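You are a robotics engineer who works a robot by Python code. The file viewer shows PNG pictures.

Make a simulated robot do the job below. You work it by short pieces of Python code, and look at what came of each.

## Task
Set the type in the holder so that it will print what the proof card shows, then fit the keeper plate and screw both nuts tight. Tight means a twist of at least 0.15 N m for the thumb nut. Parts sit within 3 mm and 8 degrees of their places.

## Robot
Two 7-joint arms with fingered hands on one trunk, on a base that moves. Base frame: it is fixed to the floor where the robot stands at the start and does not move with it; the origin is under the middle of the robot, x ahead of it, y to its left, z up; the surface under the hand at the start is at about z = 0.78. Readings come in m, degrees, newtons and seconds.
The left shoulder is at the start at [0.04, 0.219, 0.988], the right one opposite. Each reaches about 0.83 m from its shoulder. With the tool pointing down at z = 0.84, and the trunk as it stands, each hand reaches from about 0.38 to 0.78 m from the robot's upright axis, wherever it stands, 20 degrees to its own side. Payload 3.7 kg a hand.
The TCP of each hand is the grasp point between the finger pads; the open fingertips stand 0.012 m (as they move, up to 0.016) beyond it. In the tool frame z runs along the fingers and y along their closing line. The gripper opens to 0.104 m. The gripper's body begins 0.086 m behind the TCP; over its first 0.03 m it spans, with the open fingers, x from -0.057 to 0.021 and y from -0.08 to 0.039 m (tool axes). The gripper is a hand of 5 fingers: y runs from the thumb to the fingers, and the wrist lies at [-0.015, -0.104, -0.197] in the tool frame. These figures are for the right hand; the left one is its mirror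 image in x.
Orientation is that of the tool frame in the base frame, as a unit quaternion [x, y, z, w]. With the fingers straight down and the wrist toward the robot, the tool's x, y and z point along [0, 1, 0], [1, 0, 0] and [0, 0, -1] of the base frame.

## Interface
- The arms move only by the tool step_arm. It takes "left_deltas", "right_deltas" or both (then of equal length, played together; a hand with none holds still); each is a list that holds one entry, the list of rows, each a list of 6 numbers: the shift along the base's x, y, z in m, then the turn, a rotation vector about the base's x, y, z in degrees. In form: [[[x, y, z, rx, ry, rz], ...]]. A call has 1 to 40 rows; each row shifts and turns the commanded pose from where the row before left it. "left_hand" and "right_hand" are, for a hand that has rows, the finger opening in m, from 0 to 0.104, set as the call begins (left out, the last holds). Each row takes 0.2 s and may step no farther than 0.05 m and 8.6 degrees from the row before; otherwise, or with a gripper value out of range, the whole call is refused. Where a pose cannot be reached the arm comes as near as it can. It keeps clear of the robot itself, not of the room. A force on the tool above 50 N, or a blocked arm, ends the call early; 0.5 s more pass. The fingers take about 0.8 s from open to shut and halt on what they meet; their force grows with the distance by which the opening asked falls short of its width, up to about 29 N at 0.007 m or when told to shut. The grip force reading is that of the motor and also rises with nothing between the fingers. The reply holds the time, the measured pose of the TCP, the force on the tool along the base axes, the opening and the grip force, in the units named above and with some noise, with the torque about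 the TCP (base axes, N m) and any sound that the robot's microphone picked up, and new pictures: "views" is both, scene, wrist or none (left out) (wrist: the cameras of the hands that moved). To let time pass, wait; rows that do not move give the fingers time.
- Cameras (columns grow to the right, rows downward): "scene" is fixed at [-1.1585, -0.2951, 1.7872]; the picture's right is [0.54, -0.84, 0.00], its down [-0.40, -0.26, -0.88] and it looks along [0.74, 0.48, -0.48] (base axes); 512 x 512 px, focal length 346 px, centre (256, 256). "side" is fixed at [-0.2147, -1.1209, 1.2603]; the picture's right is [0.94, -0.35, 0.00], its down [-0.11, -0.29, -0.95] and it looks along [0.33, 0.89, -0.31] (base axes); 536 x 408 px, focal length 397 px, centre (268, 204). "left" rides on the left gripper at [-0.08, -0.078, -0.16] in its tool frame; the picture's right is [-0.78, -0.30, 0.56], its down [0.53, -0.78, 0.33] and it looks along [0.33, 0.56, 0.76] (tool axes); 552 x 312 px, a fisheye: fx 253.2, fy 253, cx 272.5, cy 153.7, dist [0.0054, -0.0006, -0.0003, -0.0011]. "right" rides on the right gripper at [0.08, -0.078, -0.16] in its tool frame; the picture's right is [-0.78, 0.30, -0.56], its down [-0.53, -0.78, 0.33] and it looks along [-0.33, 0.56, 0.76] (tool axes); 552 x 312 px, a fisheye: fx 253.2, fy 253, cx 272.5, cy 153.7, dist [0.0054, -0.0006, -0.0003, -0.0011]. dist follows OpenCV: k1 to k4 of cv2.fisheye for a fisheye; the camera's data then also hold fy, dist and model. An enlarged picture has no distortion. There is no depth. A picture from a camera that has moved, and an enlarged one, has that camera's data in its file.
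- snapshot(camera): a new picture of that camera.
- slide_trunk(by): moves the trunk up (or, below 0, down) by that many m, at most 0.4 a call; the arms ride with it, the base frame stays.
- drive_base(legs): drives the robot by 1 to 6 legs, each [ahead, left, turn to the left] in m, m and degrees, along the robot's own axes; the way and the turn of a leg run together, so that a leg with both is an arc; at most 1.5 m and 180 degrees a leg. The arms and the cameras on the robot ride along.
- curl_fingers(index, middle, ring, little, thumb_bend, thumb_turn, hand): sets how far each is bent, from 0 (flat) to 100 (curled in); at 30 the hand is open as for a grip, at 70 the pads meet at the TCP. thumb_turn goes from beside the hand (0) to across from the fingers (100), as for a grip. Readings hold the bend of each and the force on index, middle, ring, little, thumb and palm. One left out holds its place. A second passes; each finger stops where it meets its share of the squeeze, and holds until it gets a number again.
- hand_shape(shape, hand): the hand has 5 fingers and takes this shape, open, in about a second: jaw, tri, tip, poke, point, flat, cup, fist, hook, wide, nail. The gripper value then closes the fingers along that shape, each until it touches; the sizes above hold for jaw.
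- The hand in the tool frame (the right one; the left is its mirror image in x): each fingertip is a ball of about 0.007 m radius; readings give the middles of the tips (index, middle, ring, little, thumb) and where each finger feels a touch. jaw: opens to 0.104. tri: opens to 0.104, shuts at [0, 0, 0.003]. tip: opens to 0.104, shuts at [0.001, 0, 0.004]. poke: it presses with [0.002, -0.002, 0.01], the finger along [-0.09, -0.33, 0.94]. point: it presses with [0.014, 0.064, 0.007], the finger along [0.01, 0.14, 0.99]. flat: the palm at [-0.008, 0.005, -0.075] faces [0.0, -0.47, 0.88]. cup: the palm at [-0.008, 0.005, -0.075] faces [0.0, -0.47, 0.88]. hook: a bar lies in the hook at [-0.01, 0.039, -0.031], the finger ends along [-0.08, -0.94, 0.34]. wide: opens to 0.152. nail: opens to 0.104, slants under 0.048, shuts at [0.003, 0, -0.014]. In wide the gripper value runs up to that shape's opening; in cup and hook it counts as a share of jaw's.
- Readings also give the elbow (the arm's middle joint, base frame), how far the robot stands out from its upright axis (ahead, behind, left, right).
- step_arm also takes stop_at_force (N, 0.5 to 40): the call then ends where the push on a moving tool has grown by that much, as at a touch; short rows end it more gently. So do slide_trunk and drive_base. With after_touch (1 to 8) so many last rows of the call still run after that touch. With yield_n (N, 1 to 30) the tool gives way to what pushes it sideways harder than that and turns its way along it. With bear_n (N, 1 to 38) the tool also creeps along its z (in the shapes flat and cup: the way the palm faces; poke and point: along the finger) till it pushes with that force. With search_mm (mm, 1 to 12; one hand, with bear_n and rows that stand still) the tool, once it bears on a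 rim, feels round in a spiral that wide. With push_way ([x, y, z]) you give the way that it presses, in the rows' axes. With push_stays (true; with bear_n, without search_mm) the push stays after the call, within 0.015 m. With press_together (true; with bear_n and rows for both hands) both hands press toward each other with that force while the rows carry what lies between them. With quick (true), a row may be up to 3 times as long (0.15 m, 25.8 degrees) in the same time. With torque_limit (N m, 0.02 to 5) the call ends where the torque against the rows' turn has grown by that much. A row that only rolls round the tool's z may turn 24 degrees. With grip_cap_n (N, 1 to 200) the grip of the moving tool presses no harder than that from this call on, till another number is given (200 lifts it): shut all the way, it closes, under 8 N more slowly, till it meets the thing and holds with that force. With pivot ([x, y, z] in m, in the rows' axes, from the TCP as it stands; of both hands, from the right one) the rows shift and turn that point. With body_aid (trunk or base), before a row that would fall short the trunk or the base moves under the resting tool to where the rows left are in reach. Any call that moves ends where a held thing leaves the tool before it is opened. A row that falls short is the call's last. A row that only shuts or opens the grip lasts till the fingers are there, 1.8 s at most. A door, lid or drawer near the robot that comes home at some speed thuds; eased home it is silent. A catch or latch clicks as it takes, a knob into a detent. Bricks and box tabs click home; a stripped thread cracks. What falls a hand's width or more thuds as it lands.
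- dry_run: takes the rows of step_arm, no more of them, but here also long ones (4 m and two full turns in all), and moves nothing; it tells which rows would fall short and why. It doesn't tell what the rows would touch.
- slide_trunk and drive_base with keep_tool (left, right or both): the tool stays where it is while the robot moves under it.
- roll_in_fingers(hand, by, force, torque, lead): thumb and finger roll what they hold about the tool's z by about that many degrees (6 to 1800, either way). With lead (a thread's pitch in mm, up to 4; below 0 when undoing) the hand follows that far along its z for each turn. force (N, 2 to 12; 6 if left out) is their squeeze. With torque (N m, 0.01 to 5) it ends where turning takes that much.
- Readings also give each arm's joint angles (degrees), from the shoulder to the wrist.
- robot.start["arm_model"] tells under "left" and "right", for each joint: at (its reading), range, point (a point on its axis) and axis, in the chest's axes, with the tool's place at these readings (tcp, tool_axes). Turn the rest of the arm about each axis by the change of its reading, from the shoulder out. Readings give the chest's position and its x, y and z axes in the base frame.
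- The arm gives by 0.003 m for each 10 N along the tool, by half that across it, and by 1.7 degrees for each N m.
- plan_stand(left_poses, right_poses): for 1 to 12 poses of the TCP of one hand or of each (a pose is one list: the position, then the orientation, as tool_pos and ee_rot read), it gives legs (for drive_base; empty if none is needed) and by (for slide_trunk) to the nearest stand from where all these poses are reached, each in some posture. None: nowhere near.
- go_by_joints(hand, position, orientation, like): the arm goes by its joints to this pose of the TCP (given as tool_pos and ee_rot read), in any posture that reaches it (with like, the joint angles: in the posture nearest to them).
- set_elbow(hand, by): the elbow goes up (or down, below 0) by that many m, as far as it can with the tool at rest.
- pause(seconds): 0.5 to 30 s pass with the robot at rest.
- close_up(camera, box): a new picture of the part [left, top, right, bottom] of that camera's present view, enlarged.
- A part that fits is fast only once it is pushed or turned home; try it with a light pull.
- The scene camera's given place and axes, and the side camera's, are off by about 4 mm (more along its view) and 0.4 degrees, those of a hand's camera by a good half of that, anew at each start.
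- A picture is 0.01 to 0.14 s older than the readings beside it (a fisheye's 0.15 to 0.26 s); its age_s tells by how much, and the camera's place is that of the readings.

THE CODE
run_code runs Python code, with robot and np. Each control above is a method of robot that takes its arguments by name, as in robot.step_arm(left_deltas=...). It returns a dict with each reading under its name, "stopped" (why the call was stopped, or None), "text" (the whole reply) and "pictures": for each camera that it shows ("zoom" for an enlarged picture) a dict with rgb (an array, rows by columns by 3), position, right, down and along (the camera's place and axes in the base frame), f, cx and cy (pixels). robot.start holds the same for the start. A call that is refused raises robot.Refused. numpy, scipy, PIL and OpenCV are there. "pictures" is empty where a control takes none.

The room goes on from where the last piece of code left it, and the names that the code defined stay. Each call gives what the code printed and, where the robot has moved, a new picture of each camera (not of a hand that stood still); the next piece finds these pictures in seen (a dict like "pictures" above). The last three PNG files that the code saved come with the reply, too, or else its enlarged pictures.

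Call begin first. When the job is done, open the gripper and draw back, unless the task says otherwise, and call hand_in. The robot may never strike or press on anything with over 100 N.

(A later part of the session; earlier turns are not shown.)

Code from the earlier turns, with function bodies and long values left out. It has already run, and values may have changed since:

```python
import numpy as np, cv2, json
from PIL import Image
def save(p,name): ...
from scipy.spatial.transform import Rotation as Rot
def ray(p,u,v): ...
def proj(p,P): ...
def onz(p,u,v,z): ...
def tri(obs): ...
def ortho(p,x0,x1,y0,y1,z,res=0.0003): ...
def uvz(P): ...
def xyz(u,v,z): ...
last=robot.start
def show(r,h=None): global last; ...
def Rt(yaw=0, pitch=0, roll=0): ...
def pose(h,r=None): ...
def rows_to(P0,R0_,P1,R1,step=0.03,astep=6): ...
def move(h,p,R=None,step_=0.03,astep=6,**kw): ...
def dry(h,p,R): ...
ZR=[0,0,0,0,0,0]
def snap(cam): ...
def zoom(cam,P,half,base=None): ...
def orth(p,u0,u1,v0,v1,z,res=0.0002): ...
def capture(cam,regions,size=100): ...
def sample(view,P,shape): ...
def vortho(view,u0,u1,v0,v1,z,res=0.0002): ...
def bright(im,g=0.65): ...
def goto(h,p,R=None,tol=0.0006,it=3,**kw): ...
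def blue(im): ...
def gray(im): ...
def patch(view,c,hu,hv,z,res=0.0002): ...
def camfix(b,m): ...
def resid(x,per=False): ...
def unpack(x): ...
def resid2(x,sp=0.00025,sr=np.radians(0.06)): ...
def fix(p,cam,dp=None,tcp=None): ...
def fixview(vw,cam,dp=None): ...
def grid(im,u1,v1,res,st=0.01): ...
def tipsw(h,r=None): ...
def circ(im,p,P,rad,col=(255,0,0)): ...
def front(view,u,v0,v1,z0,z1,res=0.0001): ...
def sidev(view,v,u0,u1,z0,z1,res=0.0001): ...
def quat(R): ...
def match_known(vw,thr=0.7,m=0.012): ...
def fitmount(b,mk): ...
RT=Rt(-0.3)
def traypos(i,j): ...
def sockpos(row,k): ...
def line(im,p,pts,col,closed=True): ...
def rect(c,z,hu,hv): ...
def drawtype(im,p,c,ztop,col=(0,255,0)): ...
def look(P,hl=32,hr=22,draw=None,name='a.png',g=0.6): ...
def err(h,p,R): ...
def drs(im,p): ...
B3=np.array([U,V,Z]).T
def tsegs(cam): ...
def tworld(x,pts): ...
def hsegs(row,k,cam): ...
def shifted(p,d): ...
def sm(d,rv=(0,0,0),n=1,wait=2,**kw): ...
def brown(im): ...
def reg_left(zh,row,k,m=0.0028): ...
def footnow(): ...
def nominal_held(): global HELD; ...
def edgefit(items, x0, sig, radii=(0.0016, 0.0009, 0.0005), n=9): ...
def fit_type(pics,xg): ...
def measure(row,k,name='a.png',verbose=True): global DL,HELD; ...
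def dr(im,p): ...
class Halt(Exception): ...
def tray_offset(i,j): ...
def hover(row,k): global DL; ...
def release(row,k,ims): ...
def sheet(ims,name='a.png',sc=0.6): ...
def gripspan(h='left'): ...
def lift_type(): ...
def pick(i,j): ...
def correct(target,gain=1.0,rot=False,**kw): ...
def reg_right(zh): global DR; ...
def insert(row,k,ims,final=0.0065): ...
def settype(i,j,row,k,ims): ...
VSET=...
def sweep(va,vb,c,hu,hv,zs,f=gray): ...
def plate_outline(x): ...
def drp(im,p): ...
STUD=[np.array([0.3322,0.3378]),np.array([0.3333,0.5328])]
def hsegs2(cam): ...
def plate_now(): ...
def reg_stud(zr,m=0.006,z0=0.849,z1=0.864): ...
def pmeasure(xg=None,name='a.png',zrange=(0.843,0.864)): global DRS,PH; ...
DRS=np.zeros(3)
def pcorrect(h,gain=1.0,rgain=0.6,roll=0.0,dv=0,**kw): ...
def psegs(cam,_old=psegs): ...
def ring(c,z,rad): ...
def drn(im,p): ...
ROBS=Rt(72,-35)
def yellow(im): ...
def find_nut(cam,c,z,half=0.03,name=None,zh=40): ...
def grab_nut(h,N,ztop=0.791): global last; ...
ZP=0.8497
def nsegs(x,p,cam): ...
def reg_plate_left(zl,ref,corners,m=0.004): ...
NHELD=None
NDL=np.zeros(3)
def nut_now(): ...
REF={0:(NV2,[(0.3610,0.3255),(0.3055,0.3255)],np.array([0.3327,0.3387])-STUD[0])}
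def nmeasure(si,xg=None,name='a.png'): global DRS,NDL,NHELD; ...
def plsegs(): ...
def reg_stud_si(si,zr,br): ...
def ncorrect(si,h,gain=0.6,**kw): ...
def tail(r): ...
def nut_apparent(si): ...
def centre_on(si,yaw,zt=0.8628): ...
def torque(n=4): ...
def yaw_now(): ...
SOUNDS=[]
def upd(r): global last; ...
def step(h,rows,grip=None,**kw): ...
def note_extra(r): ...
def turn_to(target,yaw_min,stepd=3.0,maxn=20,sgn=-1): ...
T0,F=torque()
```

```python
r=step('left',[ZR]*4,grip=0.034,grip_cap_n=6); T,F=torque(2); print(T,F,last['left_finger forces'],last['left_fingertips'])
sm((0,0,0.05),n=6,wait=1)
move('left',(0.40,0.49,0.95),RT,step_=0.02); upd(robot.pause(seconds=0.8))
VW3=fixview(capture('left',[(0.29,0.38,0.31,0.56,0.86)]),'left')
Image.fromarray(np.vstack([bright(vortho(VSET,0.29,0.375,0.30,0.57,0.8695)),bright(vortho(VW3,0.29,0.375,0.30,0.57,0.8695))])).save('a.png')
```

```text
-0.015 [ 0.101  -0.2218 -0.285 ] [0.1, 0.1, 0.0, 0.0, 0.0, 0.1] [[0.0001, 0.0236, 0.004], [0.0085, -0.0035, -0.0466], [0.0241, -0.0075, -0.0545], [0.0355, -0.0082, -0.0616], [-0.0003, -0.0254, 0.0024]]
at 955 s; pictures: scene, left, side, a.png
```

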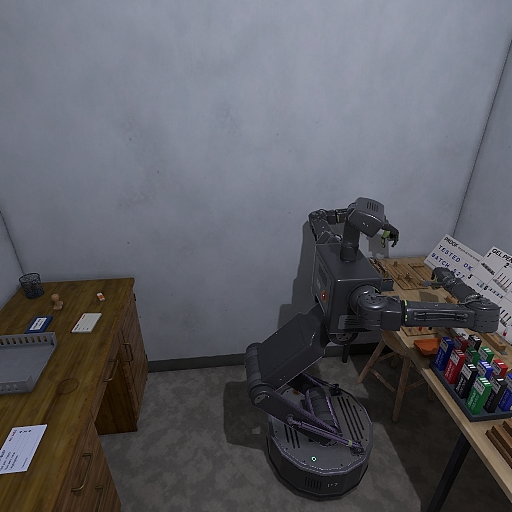

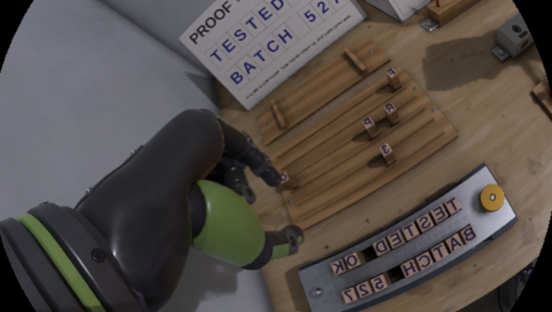

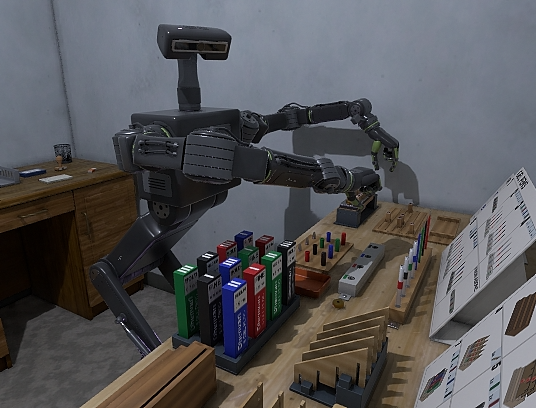

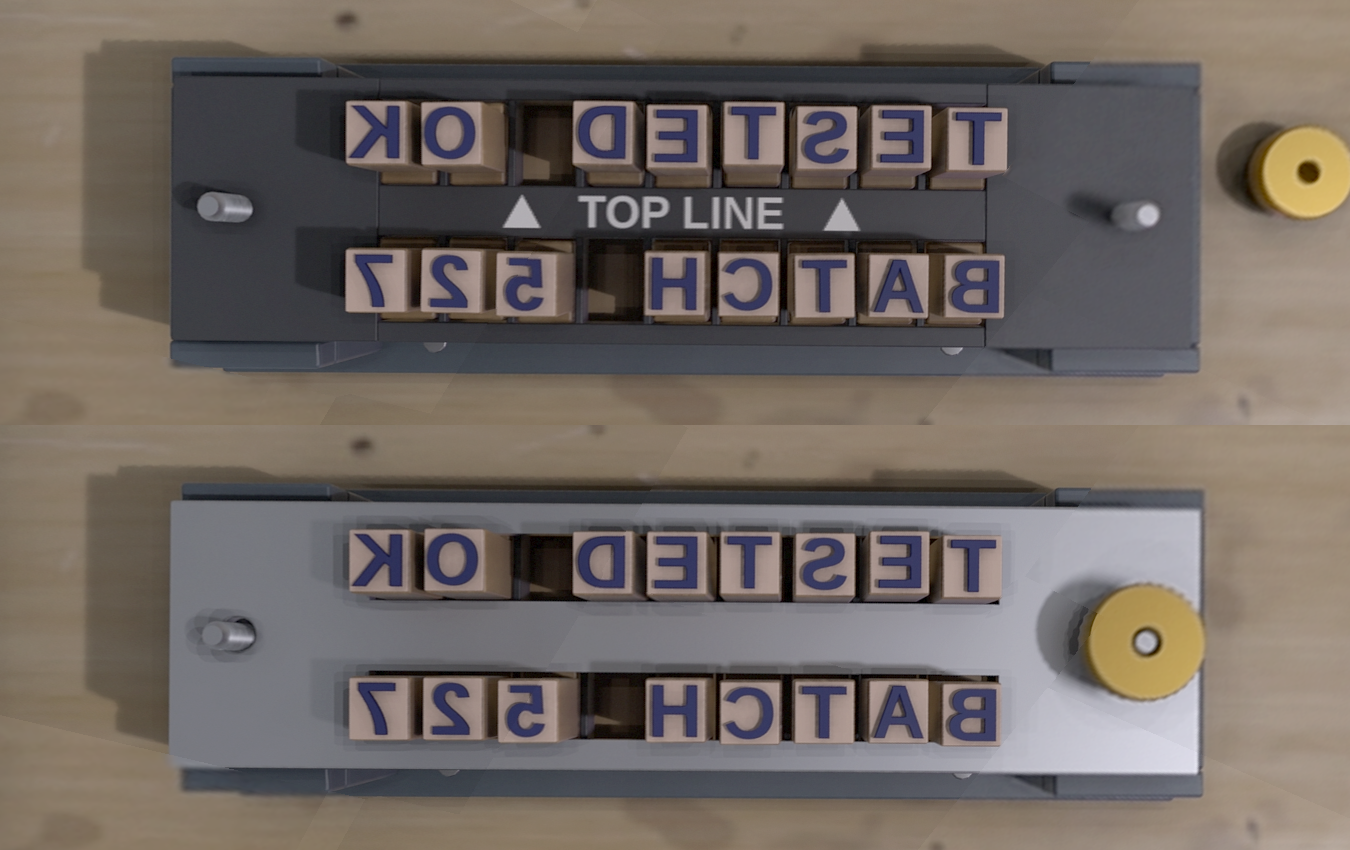

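```python
def safe_move(h,p,R,zmin=1.07,seg=0.04,aseg=10,**kw):
    P0,R0_=pose(h); rows=rows_to(P0,R0_,xyz(*p),R,seg/2,aseg/2)
    for i in range(0,len(rows),2):
        r=step(h,rows[i:i+2],**kw)
        if r['stopped'] or 'out of reach' in r['text']: raise Halt('stopped')
        ez=r[h+'_elbow'][2]
        if ez<zmin: r=upd(robot.set_elbow(hand=h,by=min(0.08,zmin-ez+0.03))); print(' elbow',ez,'->',r[h+'_elbow'][2])
    return r
try:
    r=safe_move('right',(0.44,0.10,1.06),ROBS); show(r,'right')
    r=safe_move('right',(0.52,-0.20,1.04),Rt(0),zmin=1.09); show(r,'right')
    upd(robot.pause(seconds=0.7))
    VN2=fixview(capture('right',[(0.36,0.6,-0.28,-0.08,0.79)],size=110),'right')
    Image.fromarray(grid(bright(vortho(VN2,0.30,0.68,-0.36,0.02,0.79,0.0004)),0.68,0.02,0.0004,0.04)).save('a.png')
except Halt as ex: print('HALT',ex)
```

```text
t 958.8 stopped None
right uvz [0.4397 0.1015 1.062 ] q [0.533, 0.79, 0.253, 0.169] F [ 0.6894 -0.5785 -0.1   ] w 0.0313 g 0.1 elbow [ 0.2493 -0.3518  1.1832] J [109.9, 26.0, -102.7, 95.1, 135.7, -14.2, -29.6]
t 965.7 stopped None
right uvz [ 0.52   -0.2001  1.039 ] q [0.94, 0.341, -0.001, -0.001] F [-0.7537  0.5019 -0.5   ] w 0.0313 g 0.1 elbow [ 0.1684 -0.3625  1.2994] J [140.4, 27.0, -140.8, 88.6, 108.4, -46.5, 47.6]
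at 966 s; pictures: scene, right, side, a.png
```

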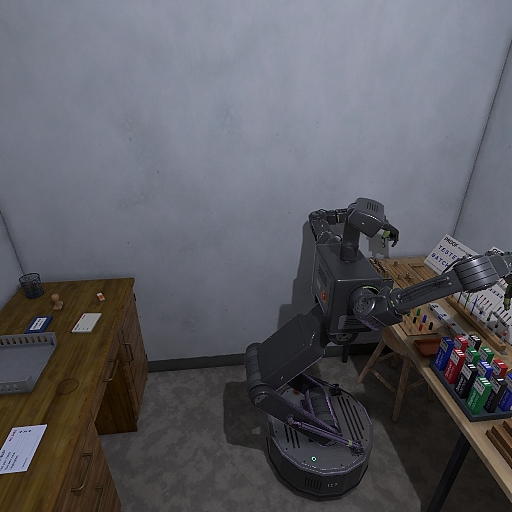

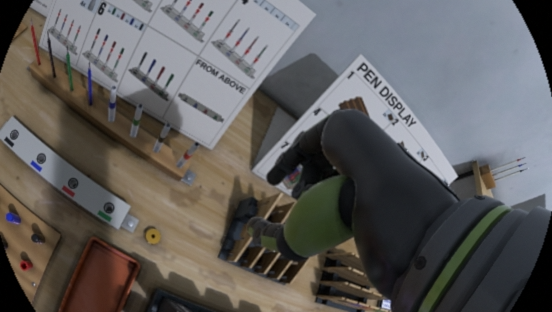

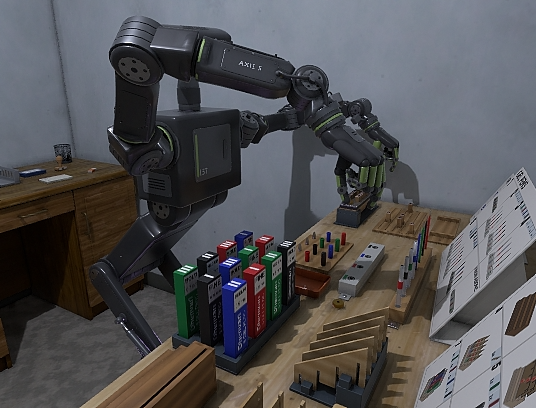

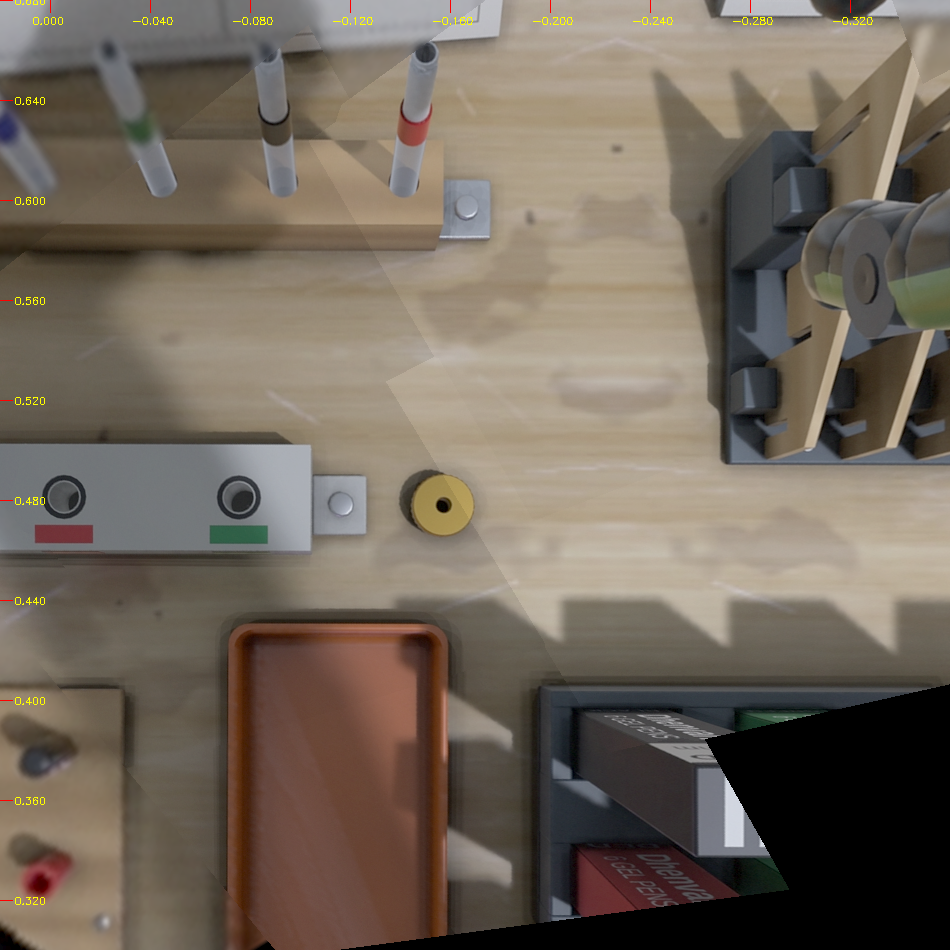

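```python
try:
    r=safe_move('right',(0.44,-0.45,1.10),Rt(10),zmin=1.12); show(r,'right')
    N2=np.array([0.478,-0.157]); RN2=Rt(-55)
    r=safe_move('left',(0.45,0.15,1.0),Rt(-30),zmin=1.04,grip=0.034); show(r,'left')
    print(dry('left',(*N2,0.79),RN2)[:300])
    r=safe_move('left',(*N2,0.97),RN2,zmin=1.04); show(r,'left')
    upd(robot.pause(seconds=0.6))
    q,ok,im=find_nut('left',N2,0.7915,name='a.png'); print(q,ok)
except Halt as ex: print('HALT',ex)
```

```text
t 973.0 stopped None
right uvz [ 0.4399 -0.4543  1.0993] q [0.907, 0.421, -0.001, -0.001] F [-0.7291  0.2201  0.    ] w 0.0313 g 0.0 elbow [ 0.0656 -0.5134  1.1891] J [140.5, 66.5, -119.9, 79.2, 105.8, -73.6, -0.8]
t 982.2 stopped None
left uvz [0.451  0.1499 1.0002] q [0.996, 0.086, 0.001, -0.003] F [ 0.4473 -0.2448 -0.7   ] w 0.0341 g 0.1 elbow [0.2265 0.4194 1.0456] J [77.2, 44.2, -50.3, 105.9, 71.9, -89.0, 24.5]
every row is in reach
left fingertips at the last pose, as now bent (base frame): [[0.181, -0.489, 0.786], [0.198, -0.464, 0.837], [0.214, -0.466, 0.845], [0.225, -0.468, 0.852], [0.194, -0.442, 0.787]]
 elbow 1.0379 -> 1.0753
t 991.4 stopped None
left uvz [ 0.4763 -0.1545  0.969 ] q [0.992, -0.128, -0.003, -0.002] F [-0.3214 -0.383   0.1   ] w 0.0341 g 0.1 elbow [0.304  0.1935 1.0786] J [87.0, 0.7, -69.3, 69.1, 71.7, -72.0, 12.9]
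[ 0.4794 -0.1598] 1.0
at 992 s; pictures: scene, right, left, side, a.png
```

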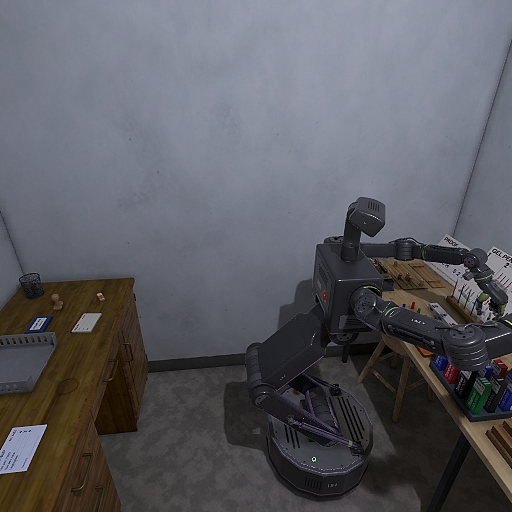

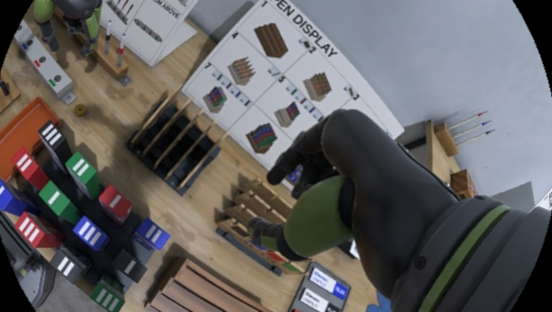

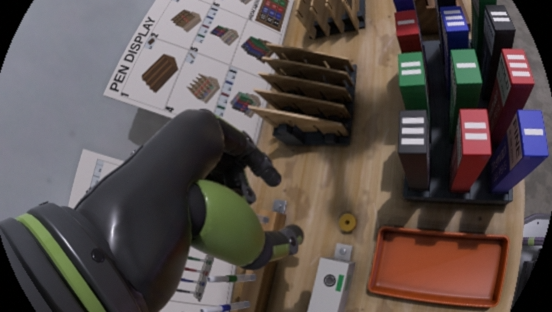

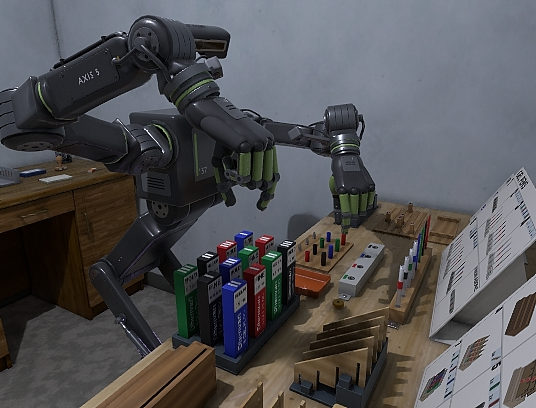

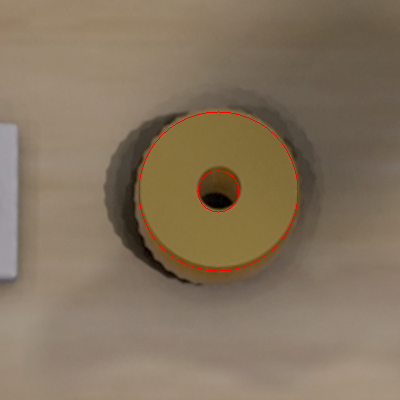

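```python
N2=q; RN2=Rt(-50)
try:
    r=safe_move('left',(*N2,0.86),RN2,zmin=1.0,seg=0.03,stop_at_force=3); show(r,'left')
    r=move('left',(*N2,0.815),RN2,step_=0.005,stop_at_force=3); r=upd(robot.pause(seconds=0.6)); show(r,'left')
    q,ok,im=find_nut('left',N2,0.7915); print(q,ok,uvz(tipsw('left'))[[0,4]])
    z=robot.close_up(camera='side',box=[280,200,420,330])['pictures']['zoom']; Image.fromarray(bright(z['rgb'])).save('a.png')
    z=zoom('right',xyz(*N2,0.83),45); Image.fromarray(bright(z['rgb'])).save('b.png')
except Halt as ex: print('HALT',ex)
```

```text
t 998.1 stopped None
left uvz [ 0.4803 -0.1594  0.8606] q [0.996, -0.09, 0.002, -0.003] F [-0.4226 -0.037  -1.    ] w 0.0341 g 0.1 elbow [0.2929 0.1944 1.0263] J [78.6, 1.1, -76.9, 70.1, 62.8, -63.0, 19.7]
t 1001.1 stopped None
left uvz [ 0.4807 -0.1622  0.8145] q [0.996, -0.086, 0.001, 0.002] F [-0.2694 -0.1655 -0.4   ] w 0.0341 g 0.0 elbow [0.2906 0.1929 0.9974] J [73.9, 1.0, -78.8, 69.1, 58.6, -58.5, 20.4]
[ 0.4799 -0.1596] 0.9409282700421941 [[ 0.496  -0.1801  0.8106]
 [ 0.4642 -0.1429  0.812 ]]
at 1001 s; pictures: scene, left, side, a.png, b.png
```

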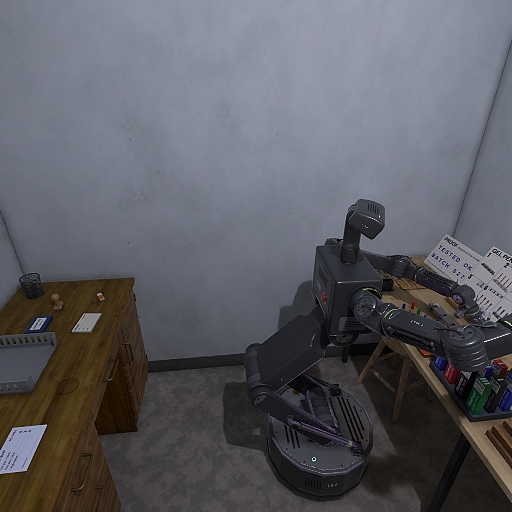

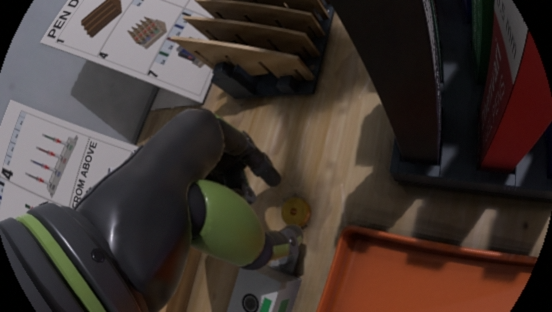

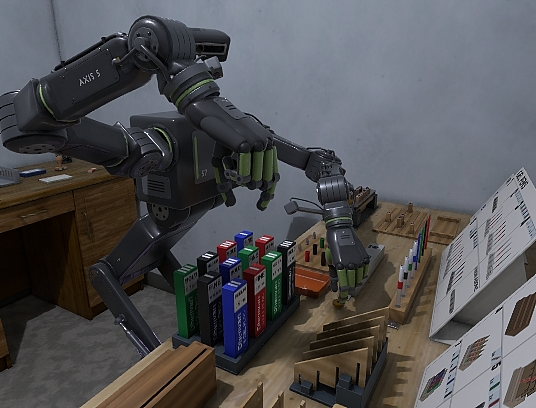

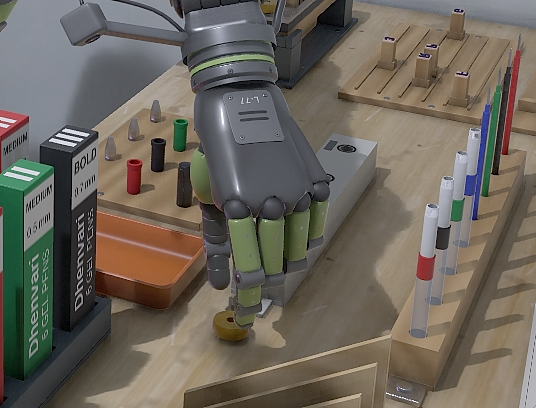

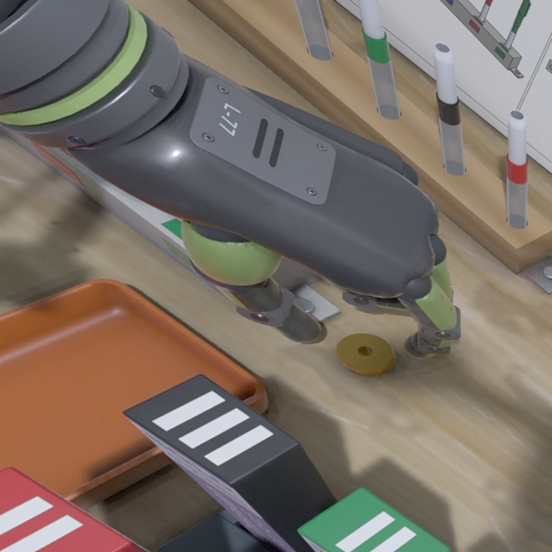

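```python
grab_nut('left',q,ztop=0.7915)
ps=look(xyz(*N2,0.802),hl=36,hr=22)
```

```text
centring [ 0.1 -0.2] 1.0 0.7933
  [stop] stopped in row 12 (left hand): the force on the tool changed
touch z 0.7924 [ 0.0654 -0.3421  0.81  ] [0.0, 0.0, 0.1, 0.1, 1.1, 0.0]
 off [0.2 1. ]
span 0.026158363863208262 [3.1, 0.0, 0.0, 0.1, 4.1, 0.1] [[0.002, 0.0128, 0.0041], None, None, None, [0.0003, -0.0133, 0.0045]] [ 0.1047 -0.4664  0.53  ]
span 0.024099170110192594 [2.9, 0.1, 0.0, 0.0, 2.9, 0.0] [[0.0024, 0.0121, 0.0046], None, None, None, [0.0018, -0.0119, 0.0025]]
at 1010 s; pictures: scene, left, side, a.png
```

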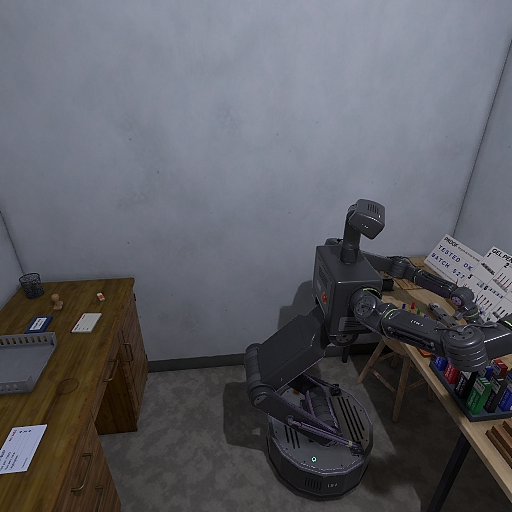

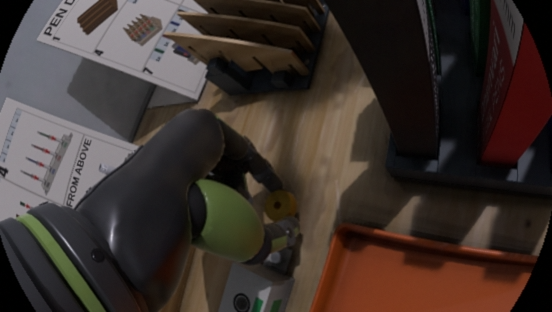

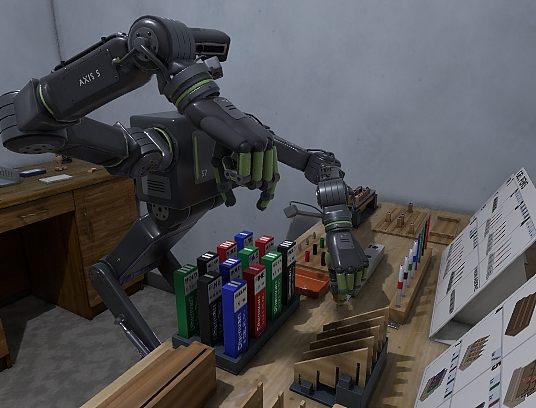

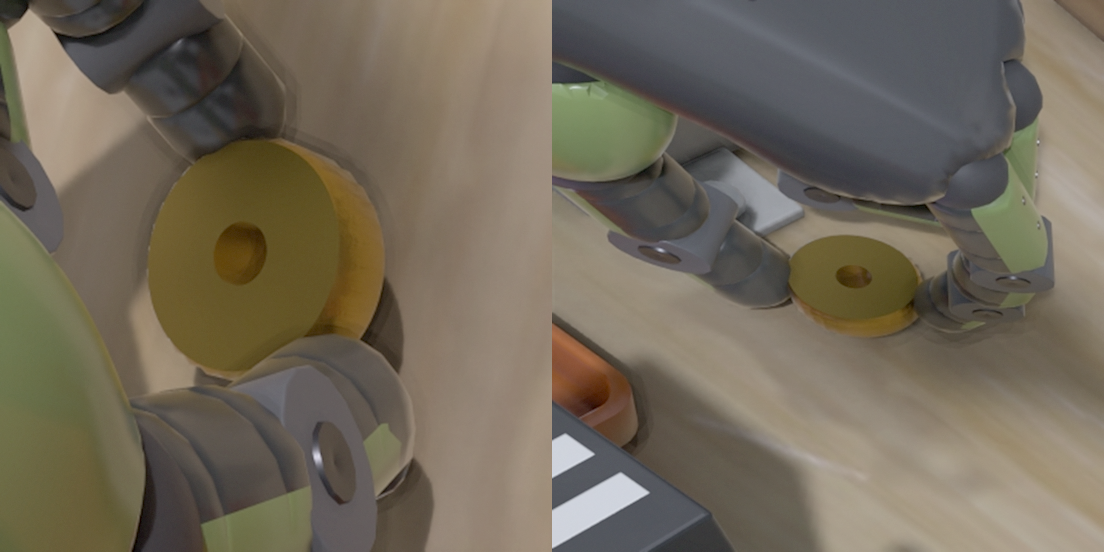

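```python
r=step('left',[ZR]*4,grip=0.0,grip_cap_n=6.5); print(r['left_finger forces'],gripspan(),r.get('left_touch'))
try:
    if gripspan()<0.02: raise Halt('grip')
    sm((0,0,0.04),n=5,wait=0); sm((0,0,0.10),n=7,wait=0); print(last['left_finger forces'],gripspan())
    if gripspan()<0.02: raise Halt('grip')
    r=safe_move('left',(0.45,0.15,0.95),Rt(-25),zmin=1.03); print(last['left_finger forces'],gripspan())
    r=safe_move('left',(0.38,0.42,0.94),Rt(15),zmin=1.05); show(r,'left'); print(last['left_finger forces'],gripspan())
    print(dry('left',(*STUD[1],0.865),Rt(30))[:100])
    r=safe_move('right',(0.46,-0.15,1.06),Rt(35,-15),zmin=1.12)
    r=safe_move('right',(0.44,0.13,1.03),ROBS,zmin=1.10); show(r,'right')
    r=safe_move('right',(0.45,0.17,0.95),ROBS,zmin=1.08,seg=0.02); show(r,'right')
except Halt as ex: print('HALT',ex)
```

```text
[2.9, 0.0, 0.1, 0.1, 2.9, 0.0] 0.02392613633665076 [[0.0021, 0.0115, 0.0045], None, None, None, [0.0023, -0.0124, 0.0034]]
[2.7, 0.0, 0.1, 0.1, 2.7, 0.0] 0.024275296084703066
[2.4, 0.0, 0.1, 0.0, 2.6, 0.0] 0.024154916683772686
t 1027.6 stopped None
left uvz [0.3805 0.4195 0.9412] q [0.887, 0.462, -0.001, 0.002] F [ 0.0643  0.0766 -0.4   ] w 0.0221 g 3.1 elbow [0.0116 0.5308 1.0907] J [70.3, 90.0, -60.2, 117.8, 68.4, -72.3, 46.8]
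[2.5, 0.0, 0.1, 0.0, 2.4, 0.0] 0.023608473055240144
every row is in reach
left fingertips at the last pose, as now bent (base frame): [[0.638, 0.08, 0.8
t 1041.7 stopped None
right uvz [0.4378 0.1302 1.0299] q [0.535, 0.789, 0.252, 0.168] F [-0.5266 -0.472   0.7   ] w 0.0313 g 0.0 elbow [ 0.2669 -0.3325  1.1336] J [98.8, 22.7, -93.9, 94.4, 104.6, -16.6, -6.6]
t 1046.6 stopped None
right uvz [0.4487 0.1711 0.9499] q [0.533, 0.789, 0.252, 0.171] F [-0.6525  0.1559  0.1   ] w 0.0313 g 0.0 elbow [ 0.2874 -0.2891  1.1012] J [93.1, 14.4, -100.9, 87.1, 100.9, -7.6, -7.8]
at 1047 s; pictures: scene, right, left, side
```

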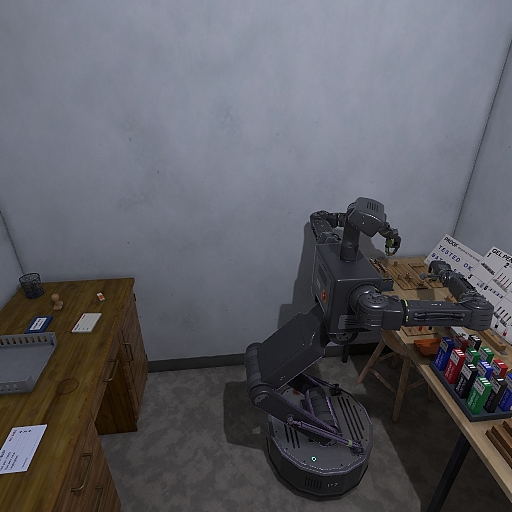

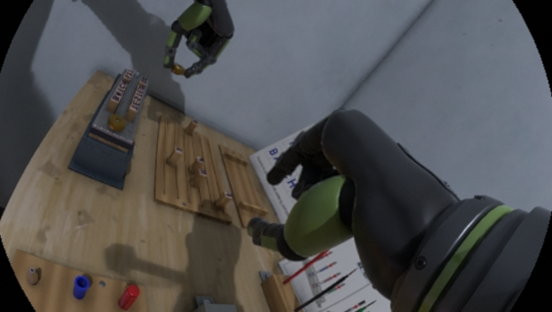

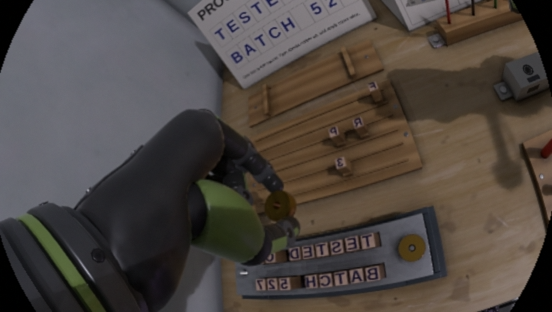

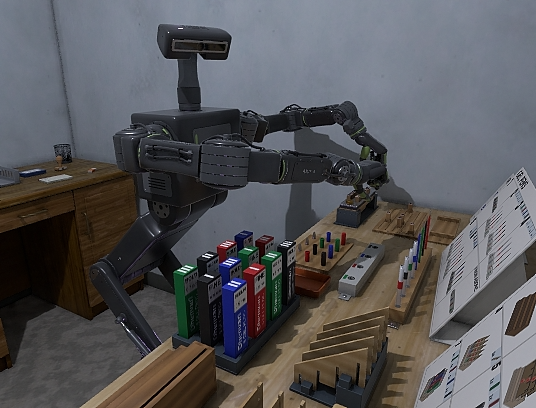

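```python
R1=Rt(32)
move('left',(STUD[1][0]+0.001,STUD[1][1],0.915),R1,step_=0.012)
r=move('left',(STUD[1][0]+0.001,STUD[1][1],0.893),R1,step_=0.005,stop_at_force=2); r=upd(robot.pause(seconds=0.6)); show(r,'left'); print(r['stands out'],r['left_finger forces'])
NV3=fixview(capture('left',[(0.30,0.365,0.46,0.555,0.86)],size=80),'left')
ims=[]
for vw in(VW3,NV3):
    a=bright(vortho(vw,0.30,0.365,0.47,0.55,0.8695,0.000125)).copy(); b=bright(vortho(vw,0.32,0.345,0.52,0.545,0.8607,0.0001))
    ims.append(np.vstack([a,np.hstack([b,np.zeros((250,a.shape[1]-250,3),np.uint8)])]))
Image.fromarray(np.hstack(ims)).save('a.png')
ps=look(xyz(*STUD[1],0.868),hl=45,hr=16,name='b.png')
```

```text
t 1052.0 stopped None
left uvz [0.336  0.5313 0.8941] q [0.81, 0.586, 0.001, 0.002] F [ 0.6401 -0.015  -0.8   ] w 0.0225 g 2.6 elbow [-0.055   0.5333  1.113 ] J [66.9, 102.9, -70.0, 113.2, 64.4, -60.4, 53.1]
[0.555, 0.388, 0.608, 0.343] [2.5, 0.0, 0.1, 0.0, 2.5, 0.1]
at 1052 s; pictures: scene, left, side, a.png, b.png
```

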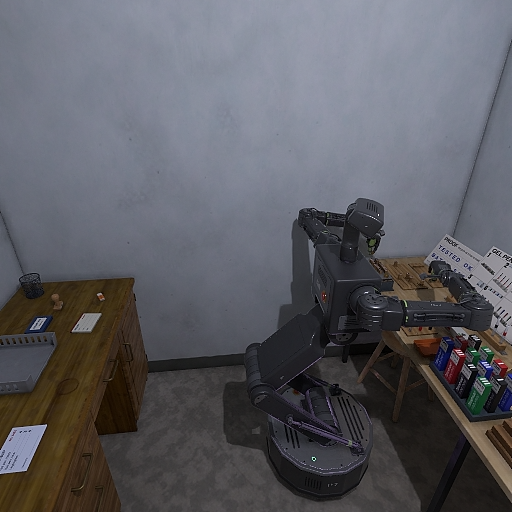

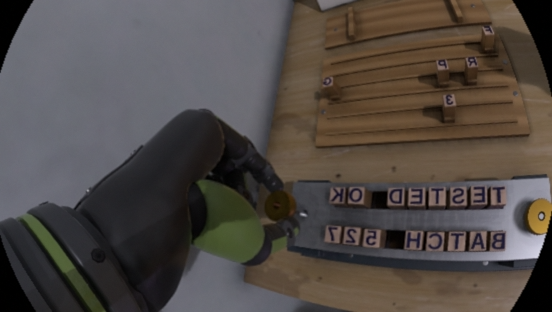

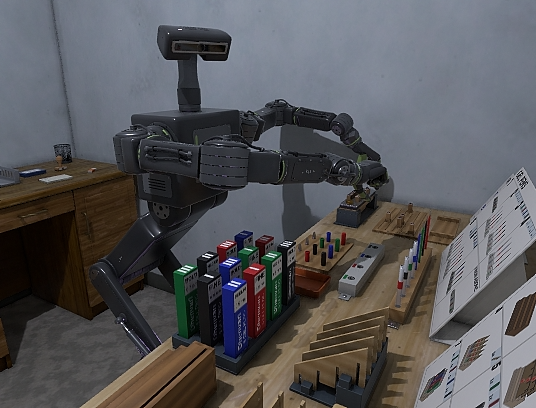

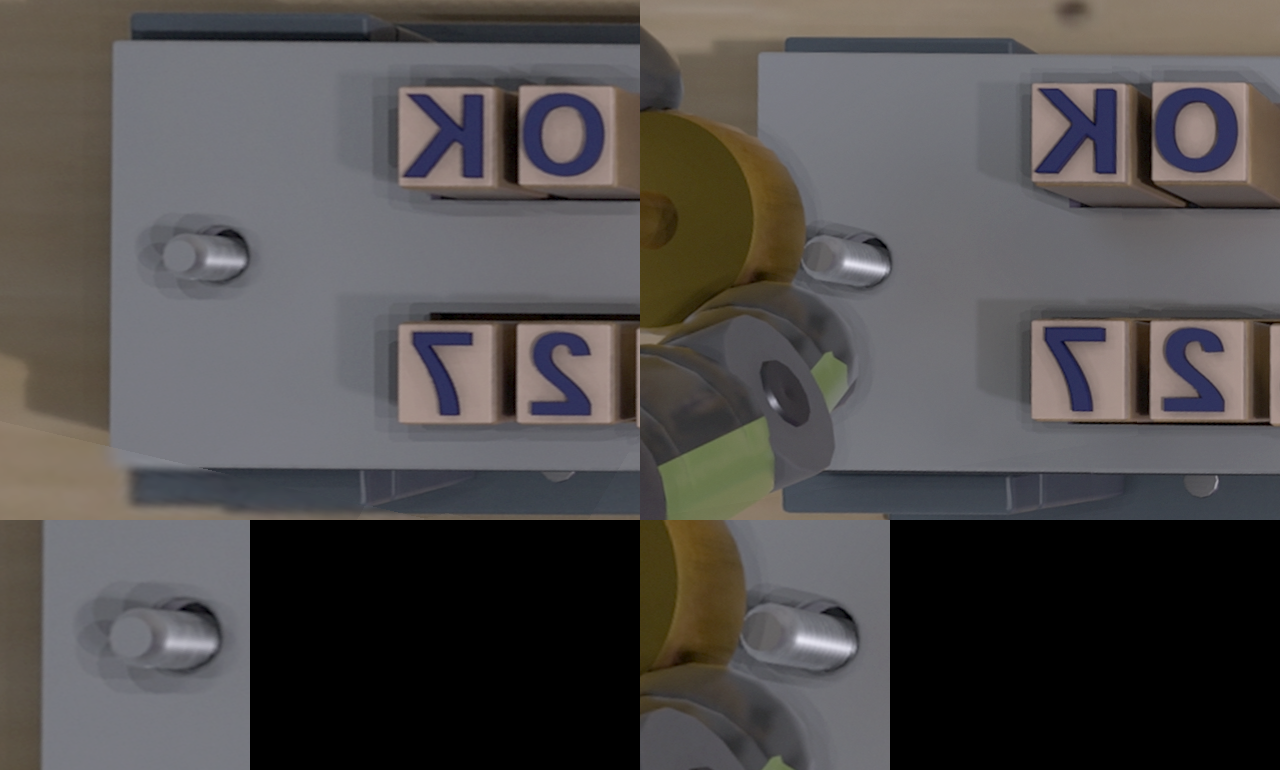

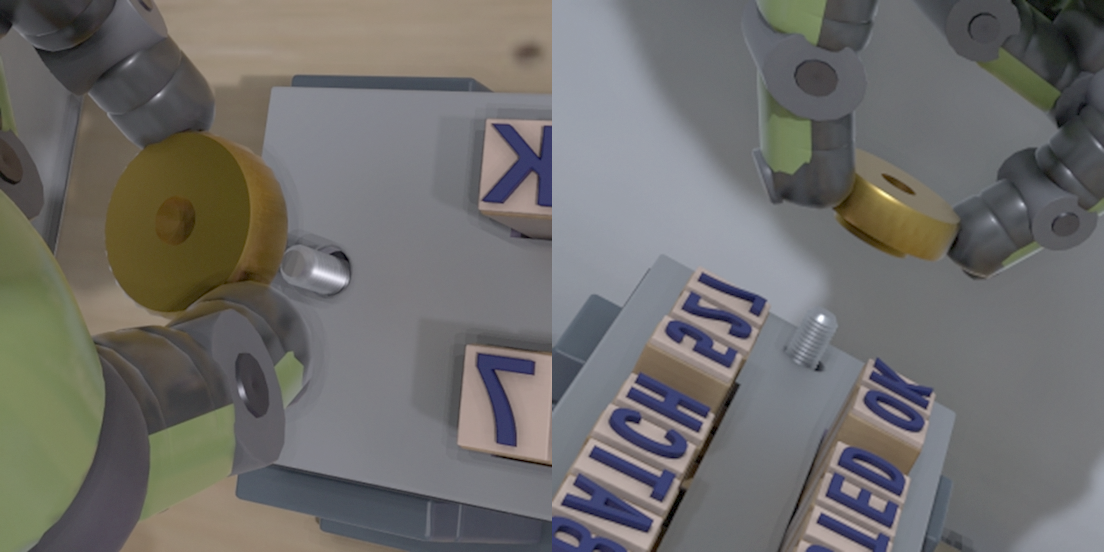

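```python
def reg_plate_left(zl,ref,corners,m=0.004):
    got=[]
    for c in corners:
        z=c[2] if len(c)>2 else ZP; f=blue if len(c)>2 else gray; hu,hv=(0.0055,0.0055) if len(c)>2 else (0.004,0.003)
        T=f(patch(ref,c,hu,hv,z,0.0001)); I=f(patch(dict(base=zl,tiles=[]),c,hu+m,hv+m,z,0.0001))
        M=cv2.matchTemplate(cv2.GaussianBlur(I,(0,0),1.5),cv2.GaussianBlur(T,(0,0),1.5),cv2.TM_CCOEFF_NORMED); _,mx,_,(x_,y_)=cv2.minMaxLoc(M)
        got.append((m-y_*1e-4,m-x_*1e-4,mx))
    return np.array(got)
REF[1]=(NV3,[(0.3485,0.4952,0.8695),(0.3187,0.4952,0.8695)],np.array([0.3338,0.5326])-STUD[1])
def nmeasure(si,xg=None,name='a.png'):
    global NHELD,NDL,DRS
    st=STUD[si]; bl=fix(snap('left'),'left'); br=fix(snap('right'),'right')
    x0=nut_now() if xg is None else xg
    zl=fix(zoom('left',xyz(st[0],st[1]-0.012*si,0.856+0.008*si),52,bl),'left'); zr=fix(zoom('right',xyz(st[0],st[1],0.863),16,br),'right')
    g=reg_plate_left(zl,*REF[si][:2]); good=g[g[:,2]>0.8]
    dl=np.r_[good[:,:2].mean(0)+REF[si][2],0] if len(good) else NDL
    x0=x0.copy(); x0[:3]+=(NDL-dl)*(xg is None); NDL=dl; zl=shifted(zl,dl)
    d,q0=reg_stud_si(si,zr,br)
    if q0>0.65: DRS=d
    zr=shifted(zr,DRS); best=None
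    for dx in [np.zeros(6)]+[np.r_[a*.0012,0,0,0,0,0] for a in(1,-1)]+[np.r_[0,a*.0012,0,0,0,0] for a in(1,-1)]+[np.r_[0,0,a*.0012,0,0,0] for a in(1,-1)]:
        xs=x0+dx; sl=nsegs(xs,zl,'left'); sr=nsegs(xs,zr,'right')
        x,q=edgefit([(zl,lambda x:tworld(x,sl)),(zr,lambda x:tworld(x,sr))],xs,np.r_[[0.002]*3,0.08,0.08,0.0001],radii=(0.002,0.0012,0.0007,0.0005),n=4)
        if best is None or q>best[1]: best=(x,q,sl,sr)
        if best[1]>0.8: break
    x,q,sl,sr=best; ims=[]
    for pz,sg_ in((zl,sl),(zr,sr)):
        im=bright(pz['rgb'],0.6).copy()
        for sg in tworld(x,sg_): line(im,pz,sg,(0,255,0),False)
        line(im,pz,ring(st,0.8607,0.002),(255,0,0)); line(im,pz,ring(st,ZP,0.003),(255,0,0)); ims.append(im)
    if name: Image.fromarray(np.hstack(ims)).save(name)
    ax=Rot.from_rotvec(x[3:]).apply([0,0,1])
    print('gL',np.round(g*[1000,1000,1],2).tolist(),'dR',np.round(DRS*1000,1),round(q0,2),'| nut-studtop',np.round((x[:3]-np.r_[st,0.8607])*1000,2),'axis lean u,v',np.round(np.degrees(ax[:2]),1),'q',round(q,2))
    P,Rm=pose('left'); Rq=B3.T@Rm; NHELD=(Rq.T@(x[:3]-(uvz(P)-NDL)),Rq.T@Rot.from_rotvec(x[3:]).as_matrix())
    return x,q,np.hstack(ims)
NDL=np.zeros(3)
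p=uvz(pose('left')[0]); x,q,im1=nmeasure(1,np.r_[p+[-0.001,0.001,-0.008],0,0,0],name=None)
ncorrect(1,0.008,gain=0.7,stop_at_force=2)
x,q,im2=nmeasure(1,name=None); Image.fromarray(np.vstack([im1,im2])).save('a.png')
```

```text
gL [[0.0, 0.0, 1.0], [0.0, 0.0, 0.99]] dR [-1.2  0.   1.1] 0.78 | nut-studtop [ 0.78 -0.91 23.69] axis lean u,v [-1.8  3. ] q 0.57
gL [[-1.3, 0.6, 1.0], [-1.6, 0.6, 1.0]] dR [-1.1  0.   1.1] 0.78 | nut-studtop [-0.87  2.47  6.23] axis lean u,v [0.8 2.3] q 0.81
at 1055 s; pictures: scene, left, side, a.png
```

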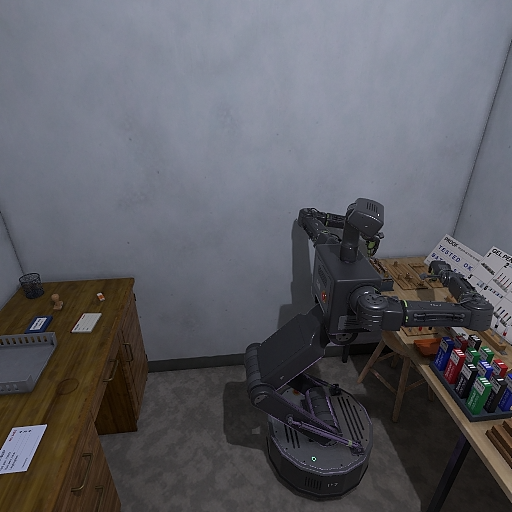

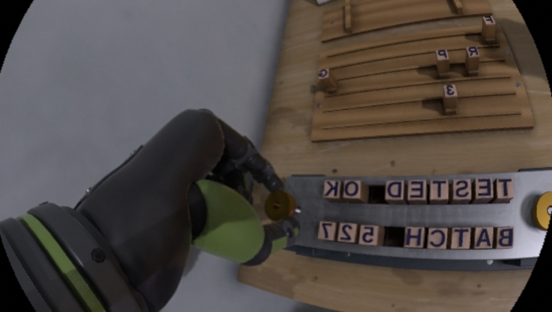

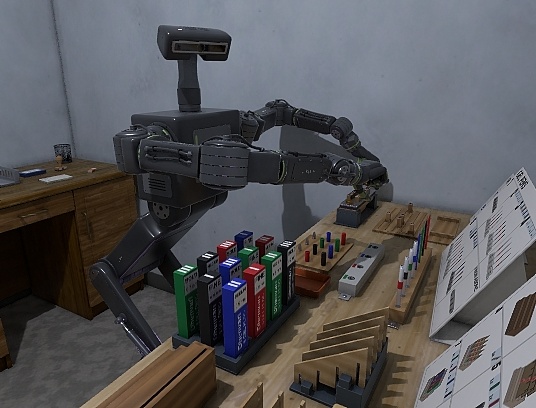

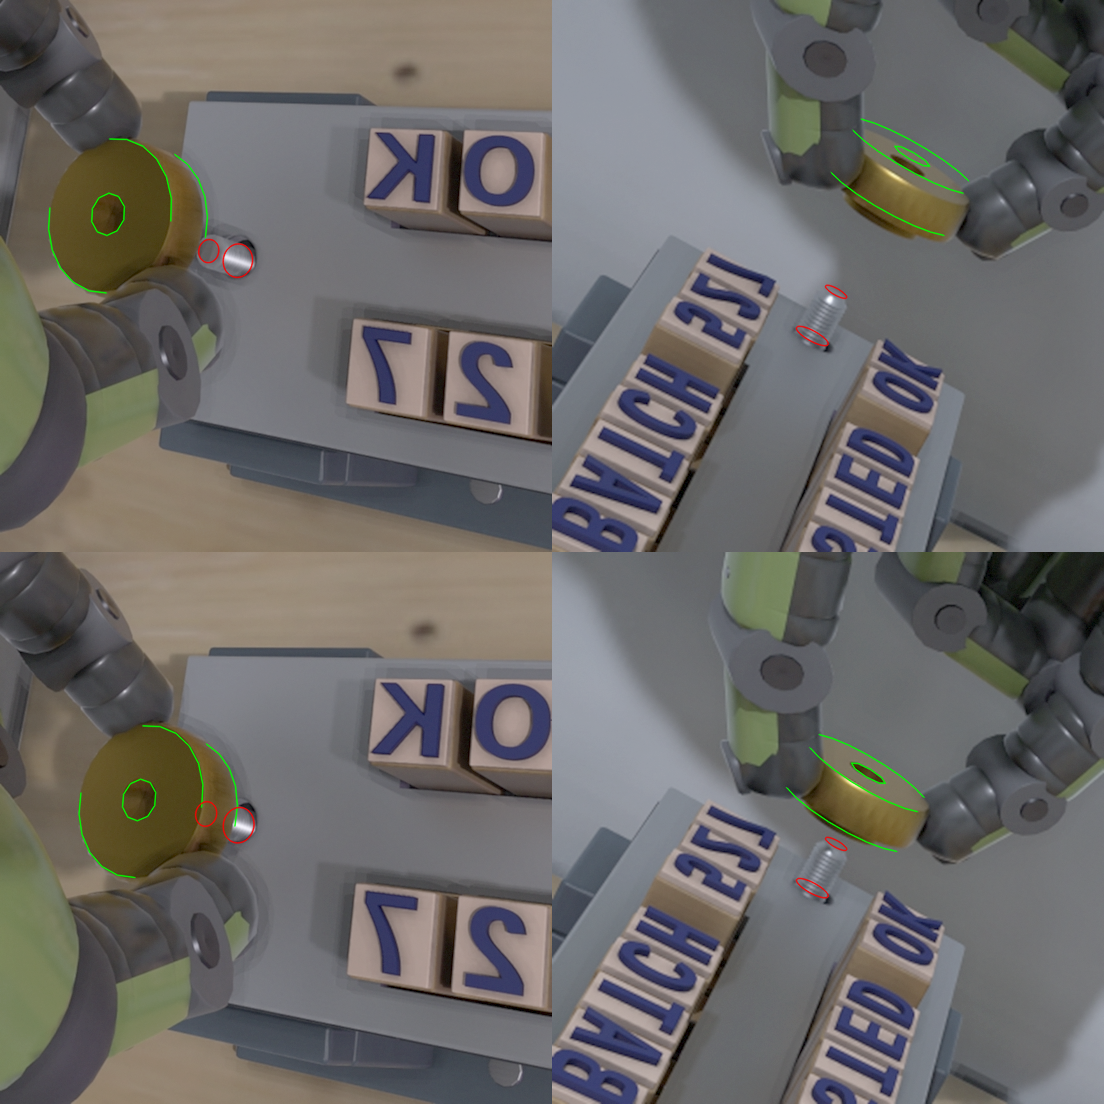

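```python
for it in range(6):
    ncorrect(1,0.0048,gain=0.6,stop_at_force=1.5); x,q,im1=nmeasure(1,name=None); e=x[:2]-STUD[1]-[0,0.0002]
    if np.abs(e).max()<0.0007: break
h=x[2]-0.8607
sm((-e[0]*0.5,-e[1]*0.5,-0.001),n=1,wait=0)
r=sm((0,0,-(h+0.004)),n=18,wait=0,stop_at_force=1.5); r=upd(robot.pause(seconds=0.6)); print('F',uvz(r['left_mean force']),r['left_finger forces'],r.get('left_touch'))
x,q,im2=nmeasure(1,name=None); Image.fromarray(np.vstack([im1,im2])).save('a.png')
```

```text
gL [[-1.6, -0.2, 1.0], [-1.6, -0.2, 1.0]] dR [-1.1  0.   1.1] 0.78 | nut-studtop [-0.61 -0.66  3.74] axis lean u,v [0.6 2.5] q 0.81
gL [[-1.4, -0.4, 1.0], [-1.4, -0.3, 1.0]] dR [-1.1  0.   1.1] 0.78 | nut-studtop [-0.58  0.73  5.03] axis lean u,v [0.2 2.2] q 0.8
  [stop] stopped in row 18 (left hand): the force on the tool changed
F [-0.1114 -0.755  -1.27  ] [1.7, 0.0, 0.1, 0.0, 2.6, 0.1] [[0.0013, 0.0122, 0.004], None, None, None, [0.0023, -0.0116, 0.0031]]
gL [[-1.2, 0.3, 1.0], [-1.2, 0.3, 1.0]] dR [-1.1  0.   1.1] 0.79 | nut-studtop [ 0.14  1.06 -5.44] axis lean u,v [ 0.3 -0. ] q 0.87
at 1063 s; pictures: scene, left, side, a.png
```

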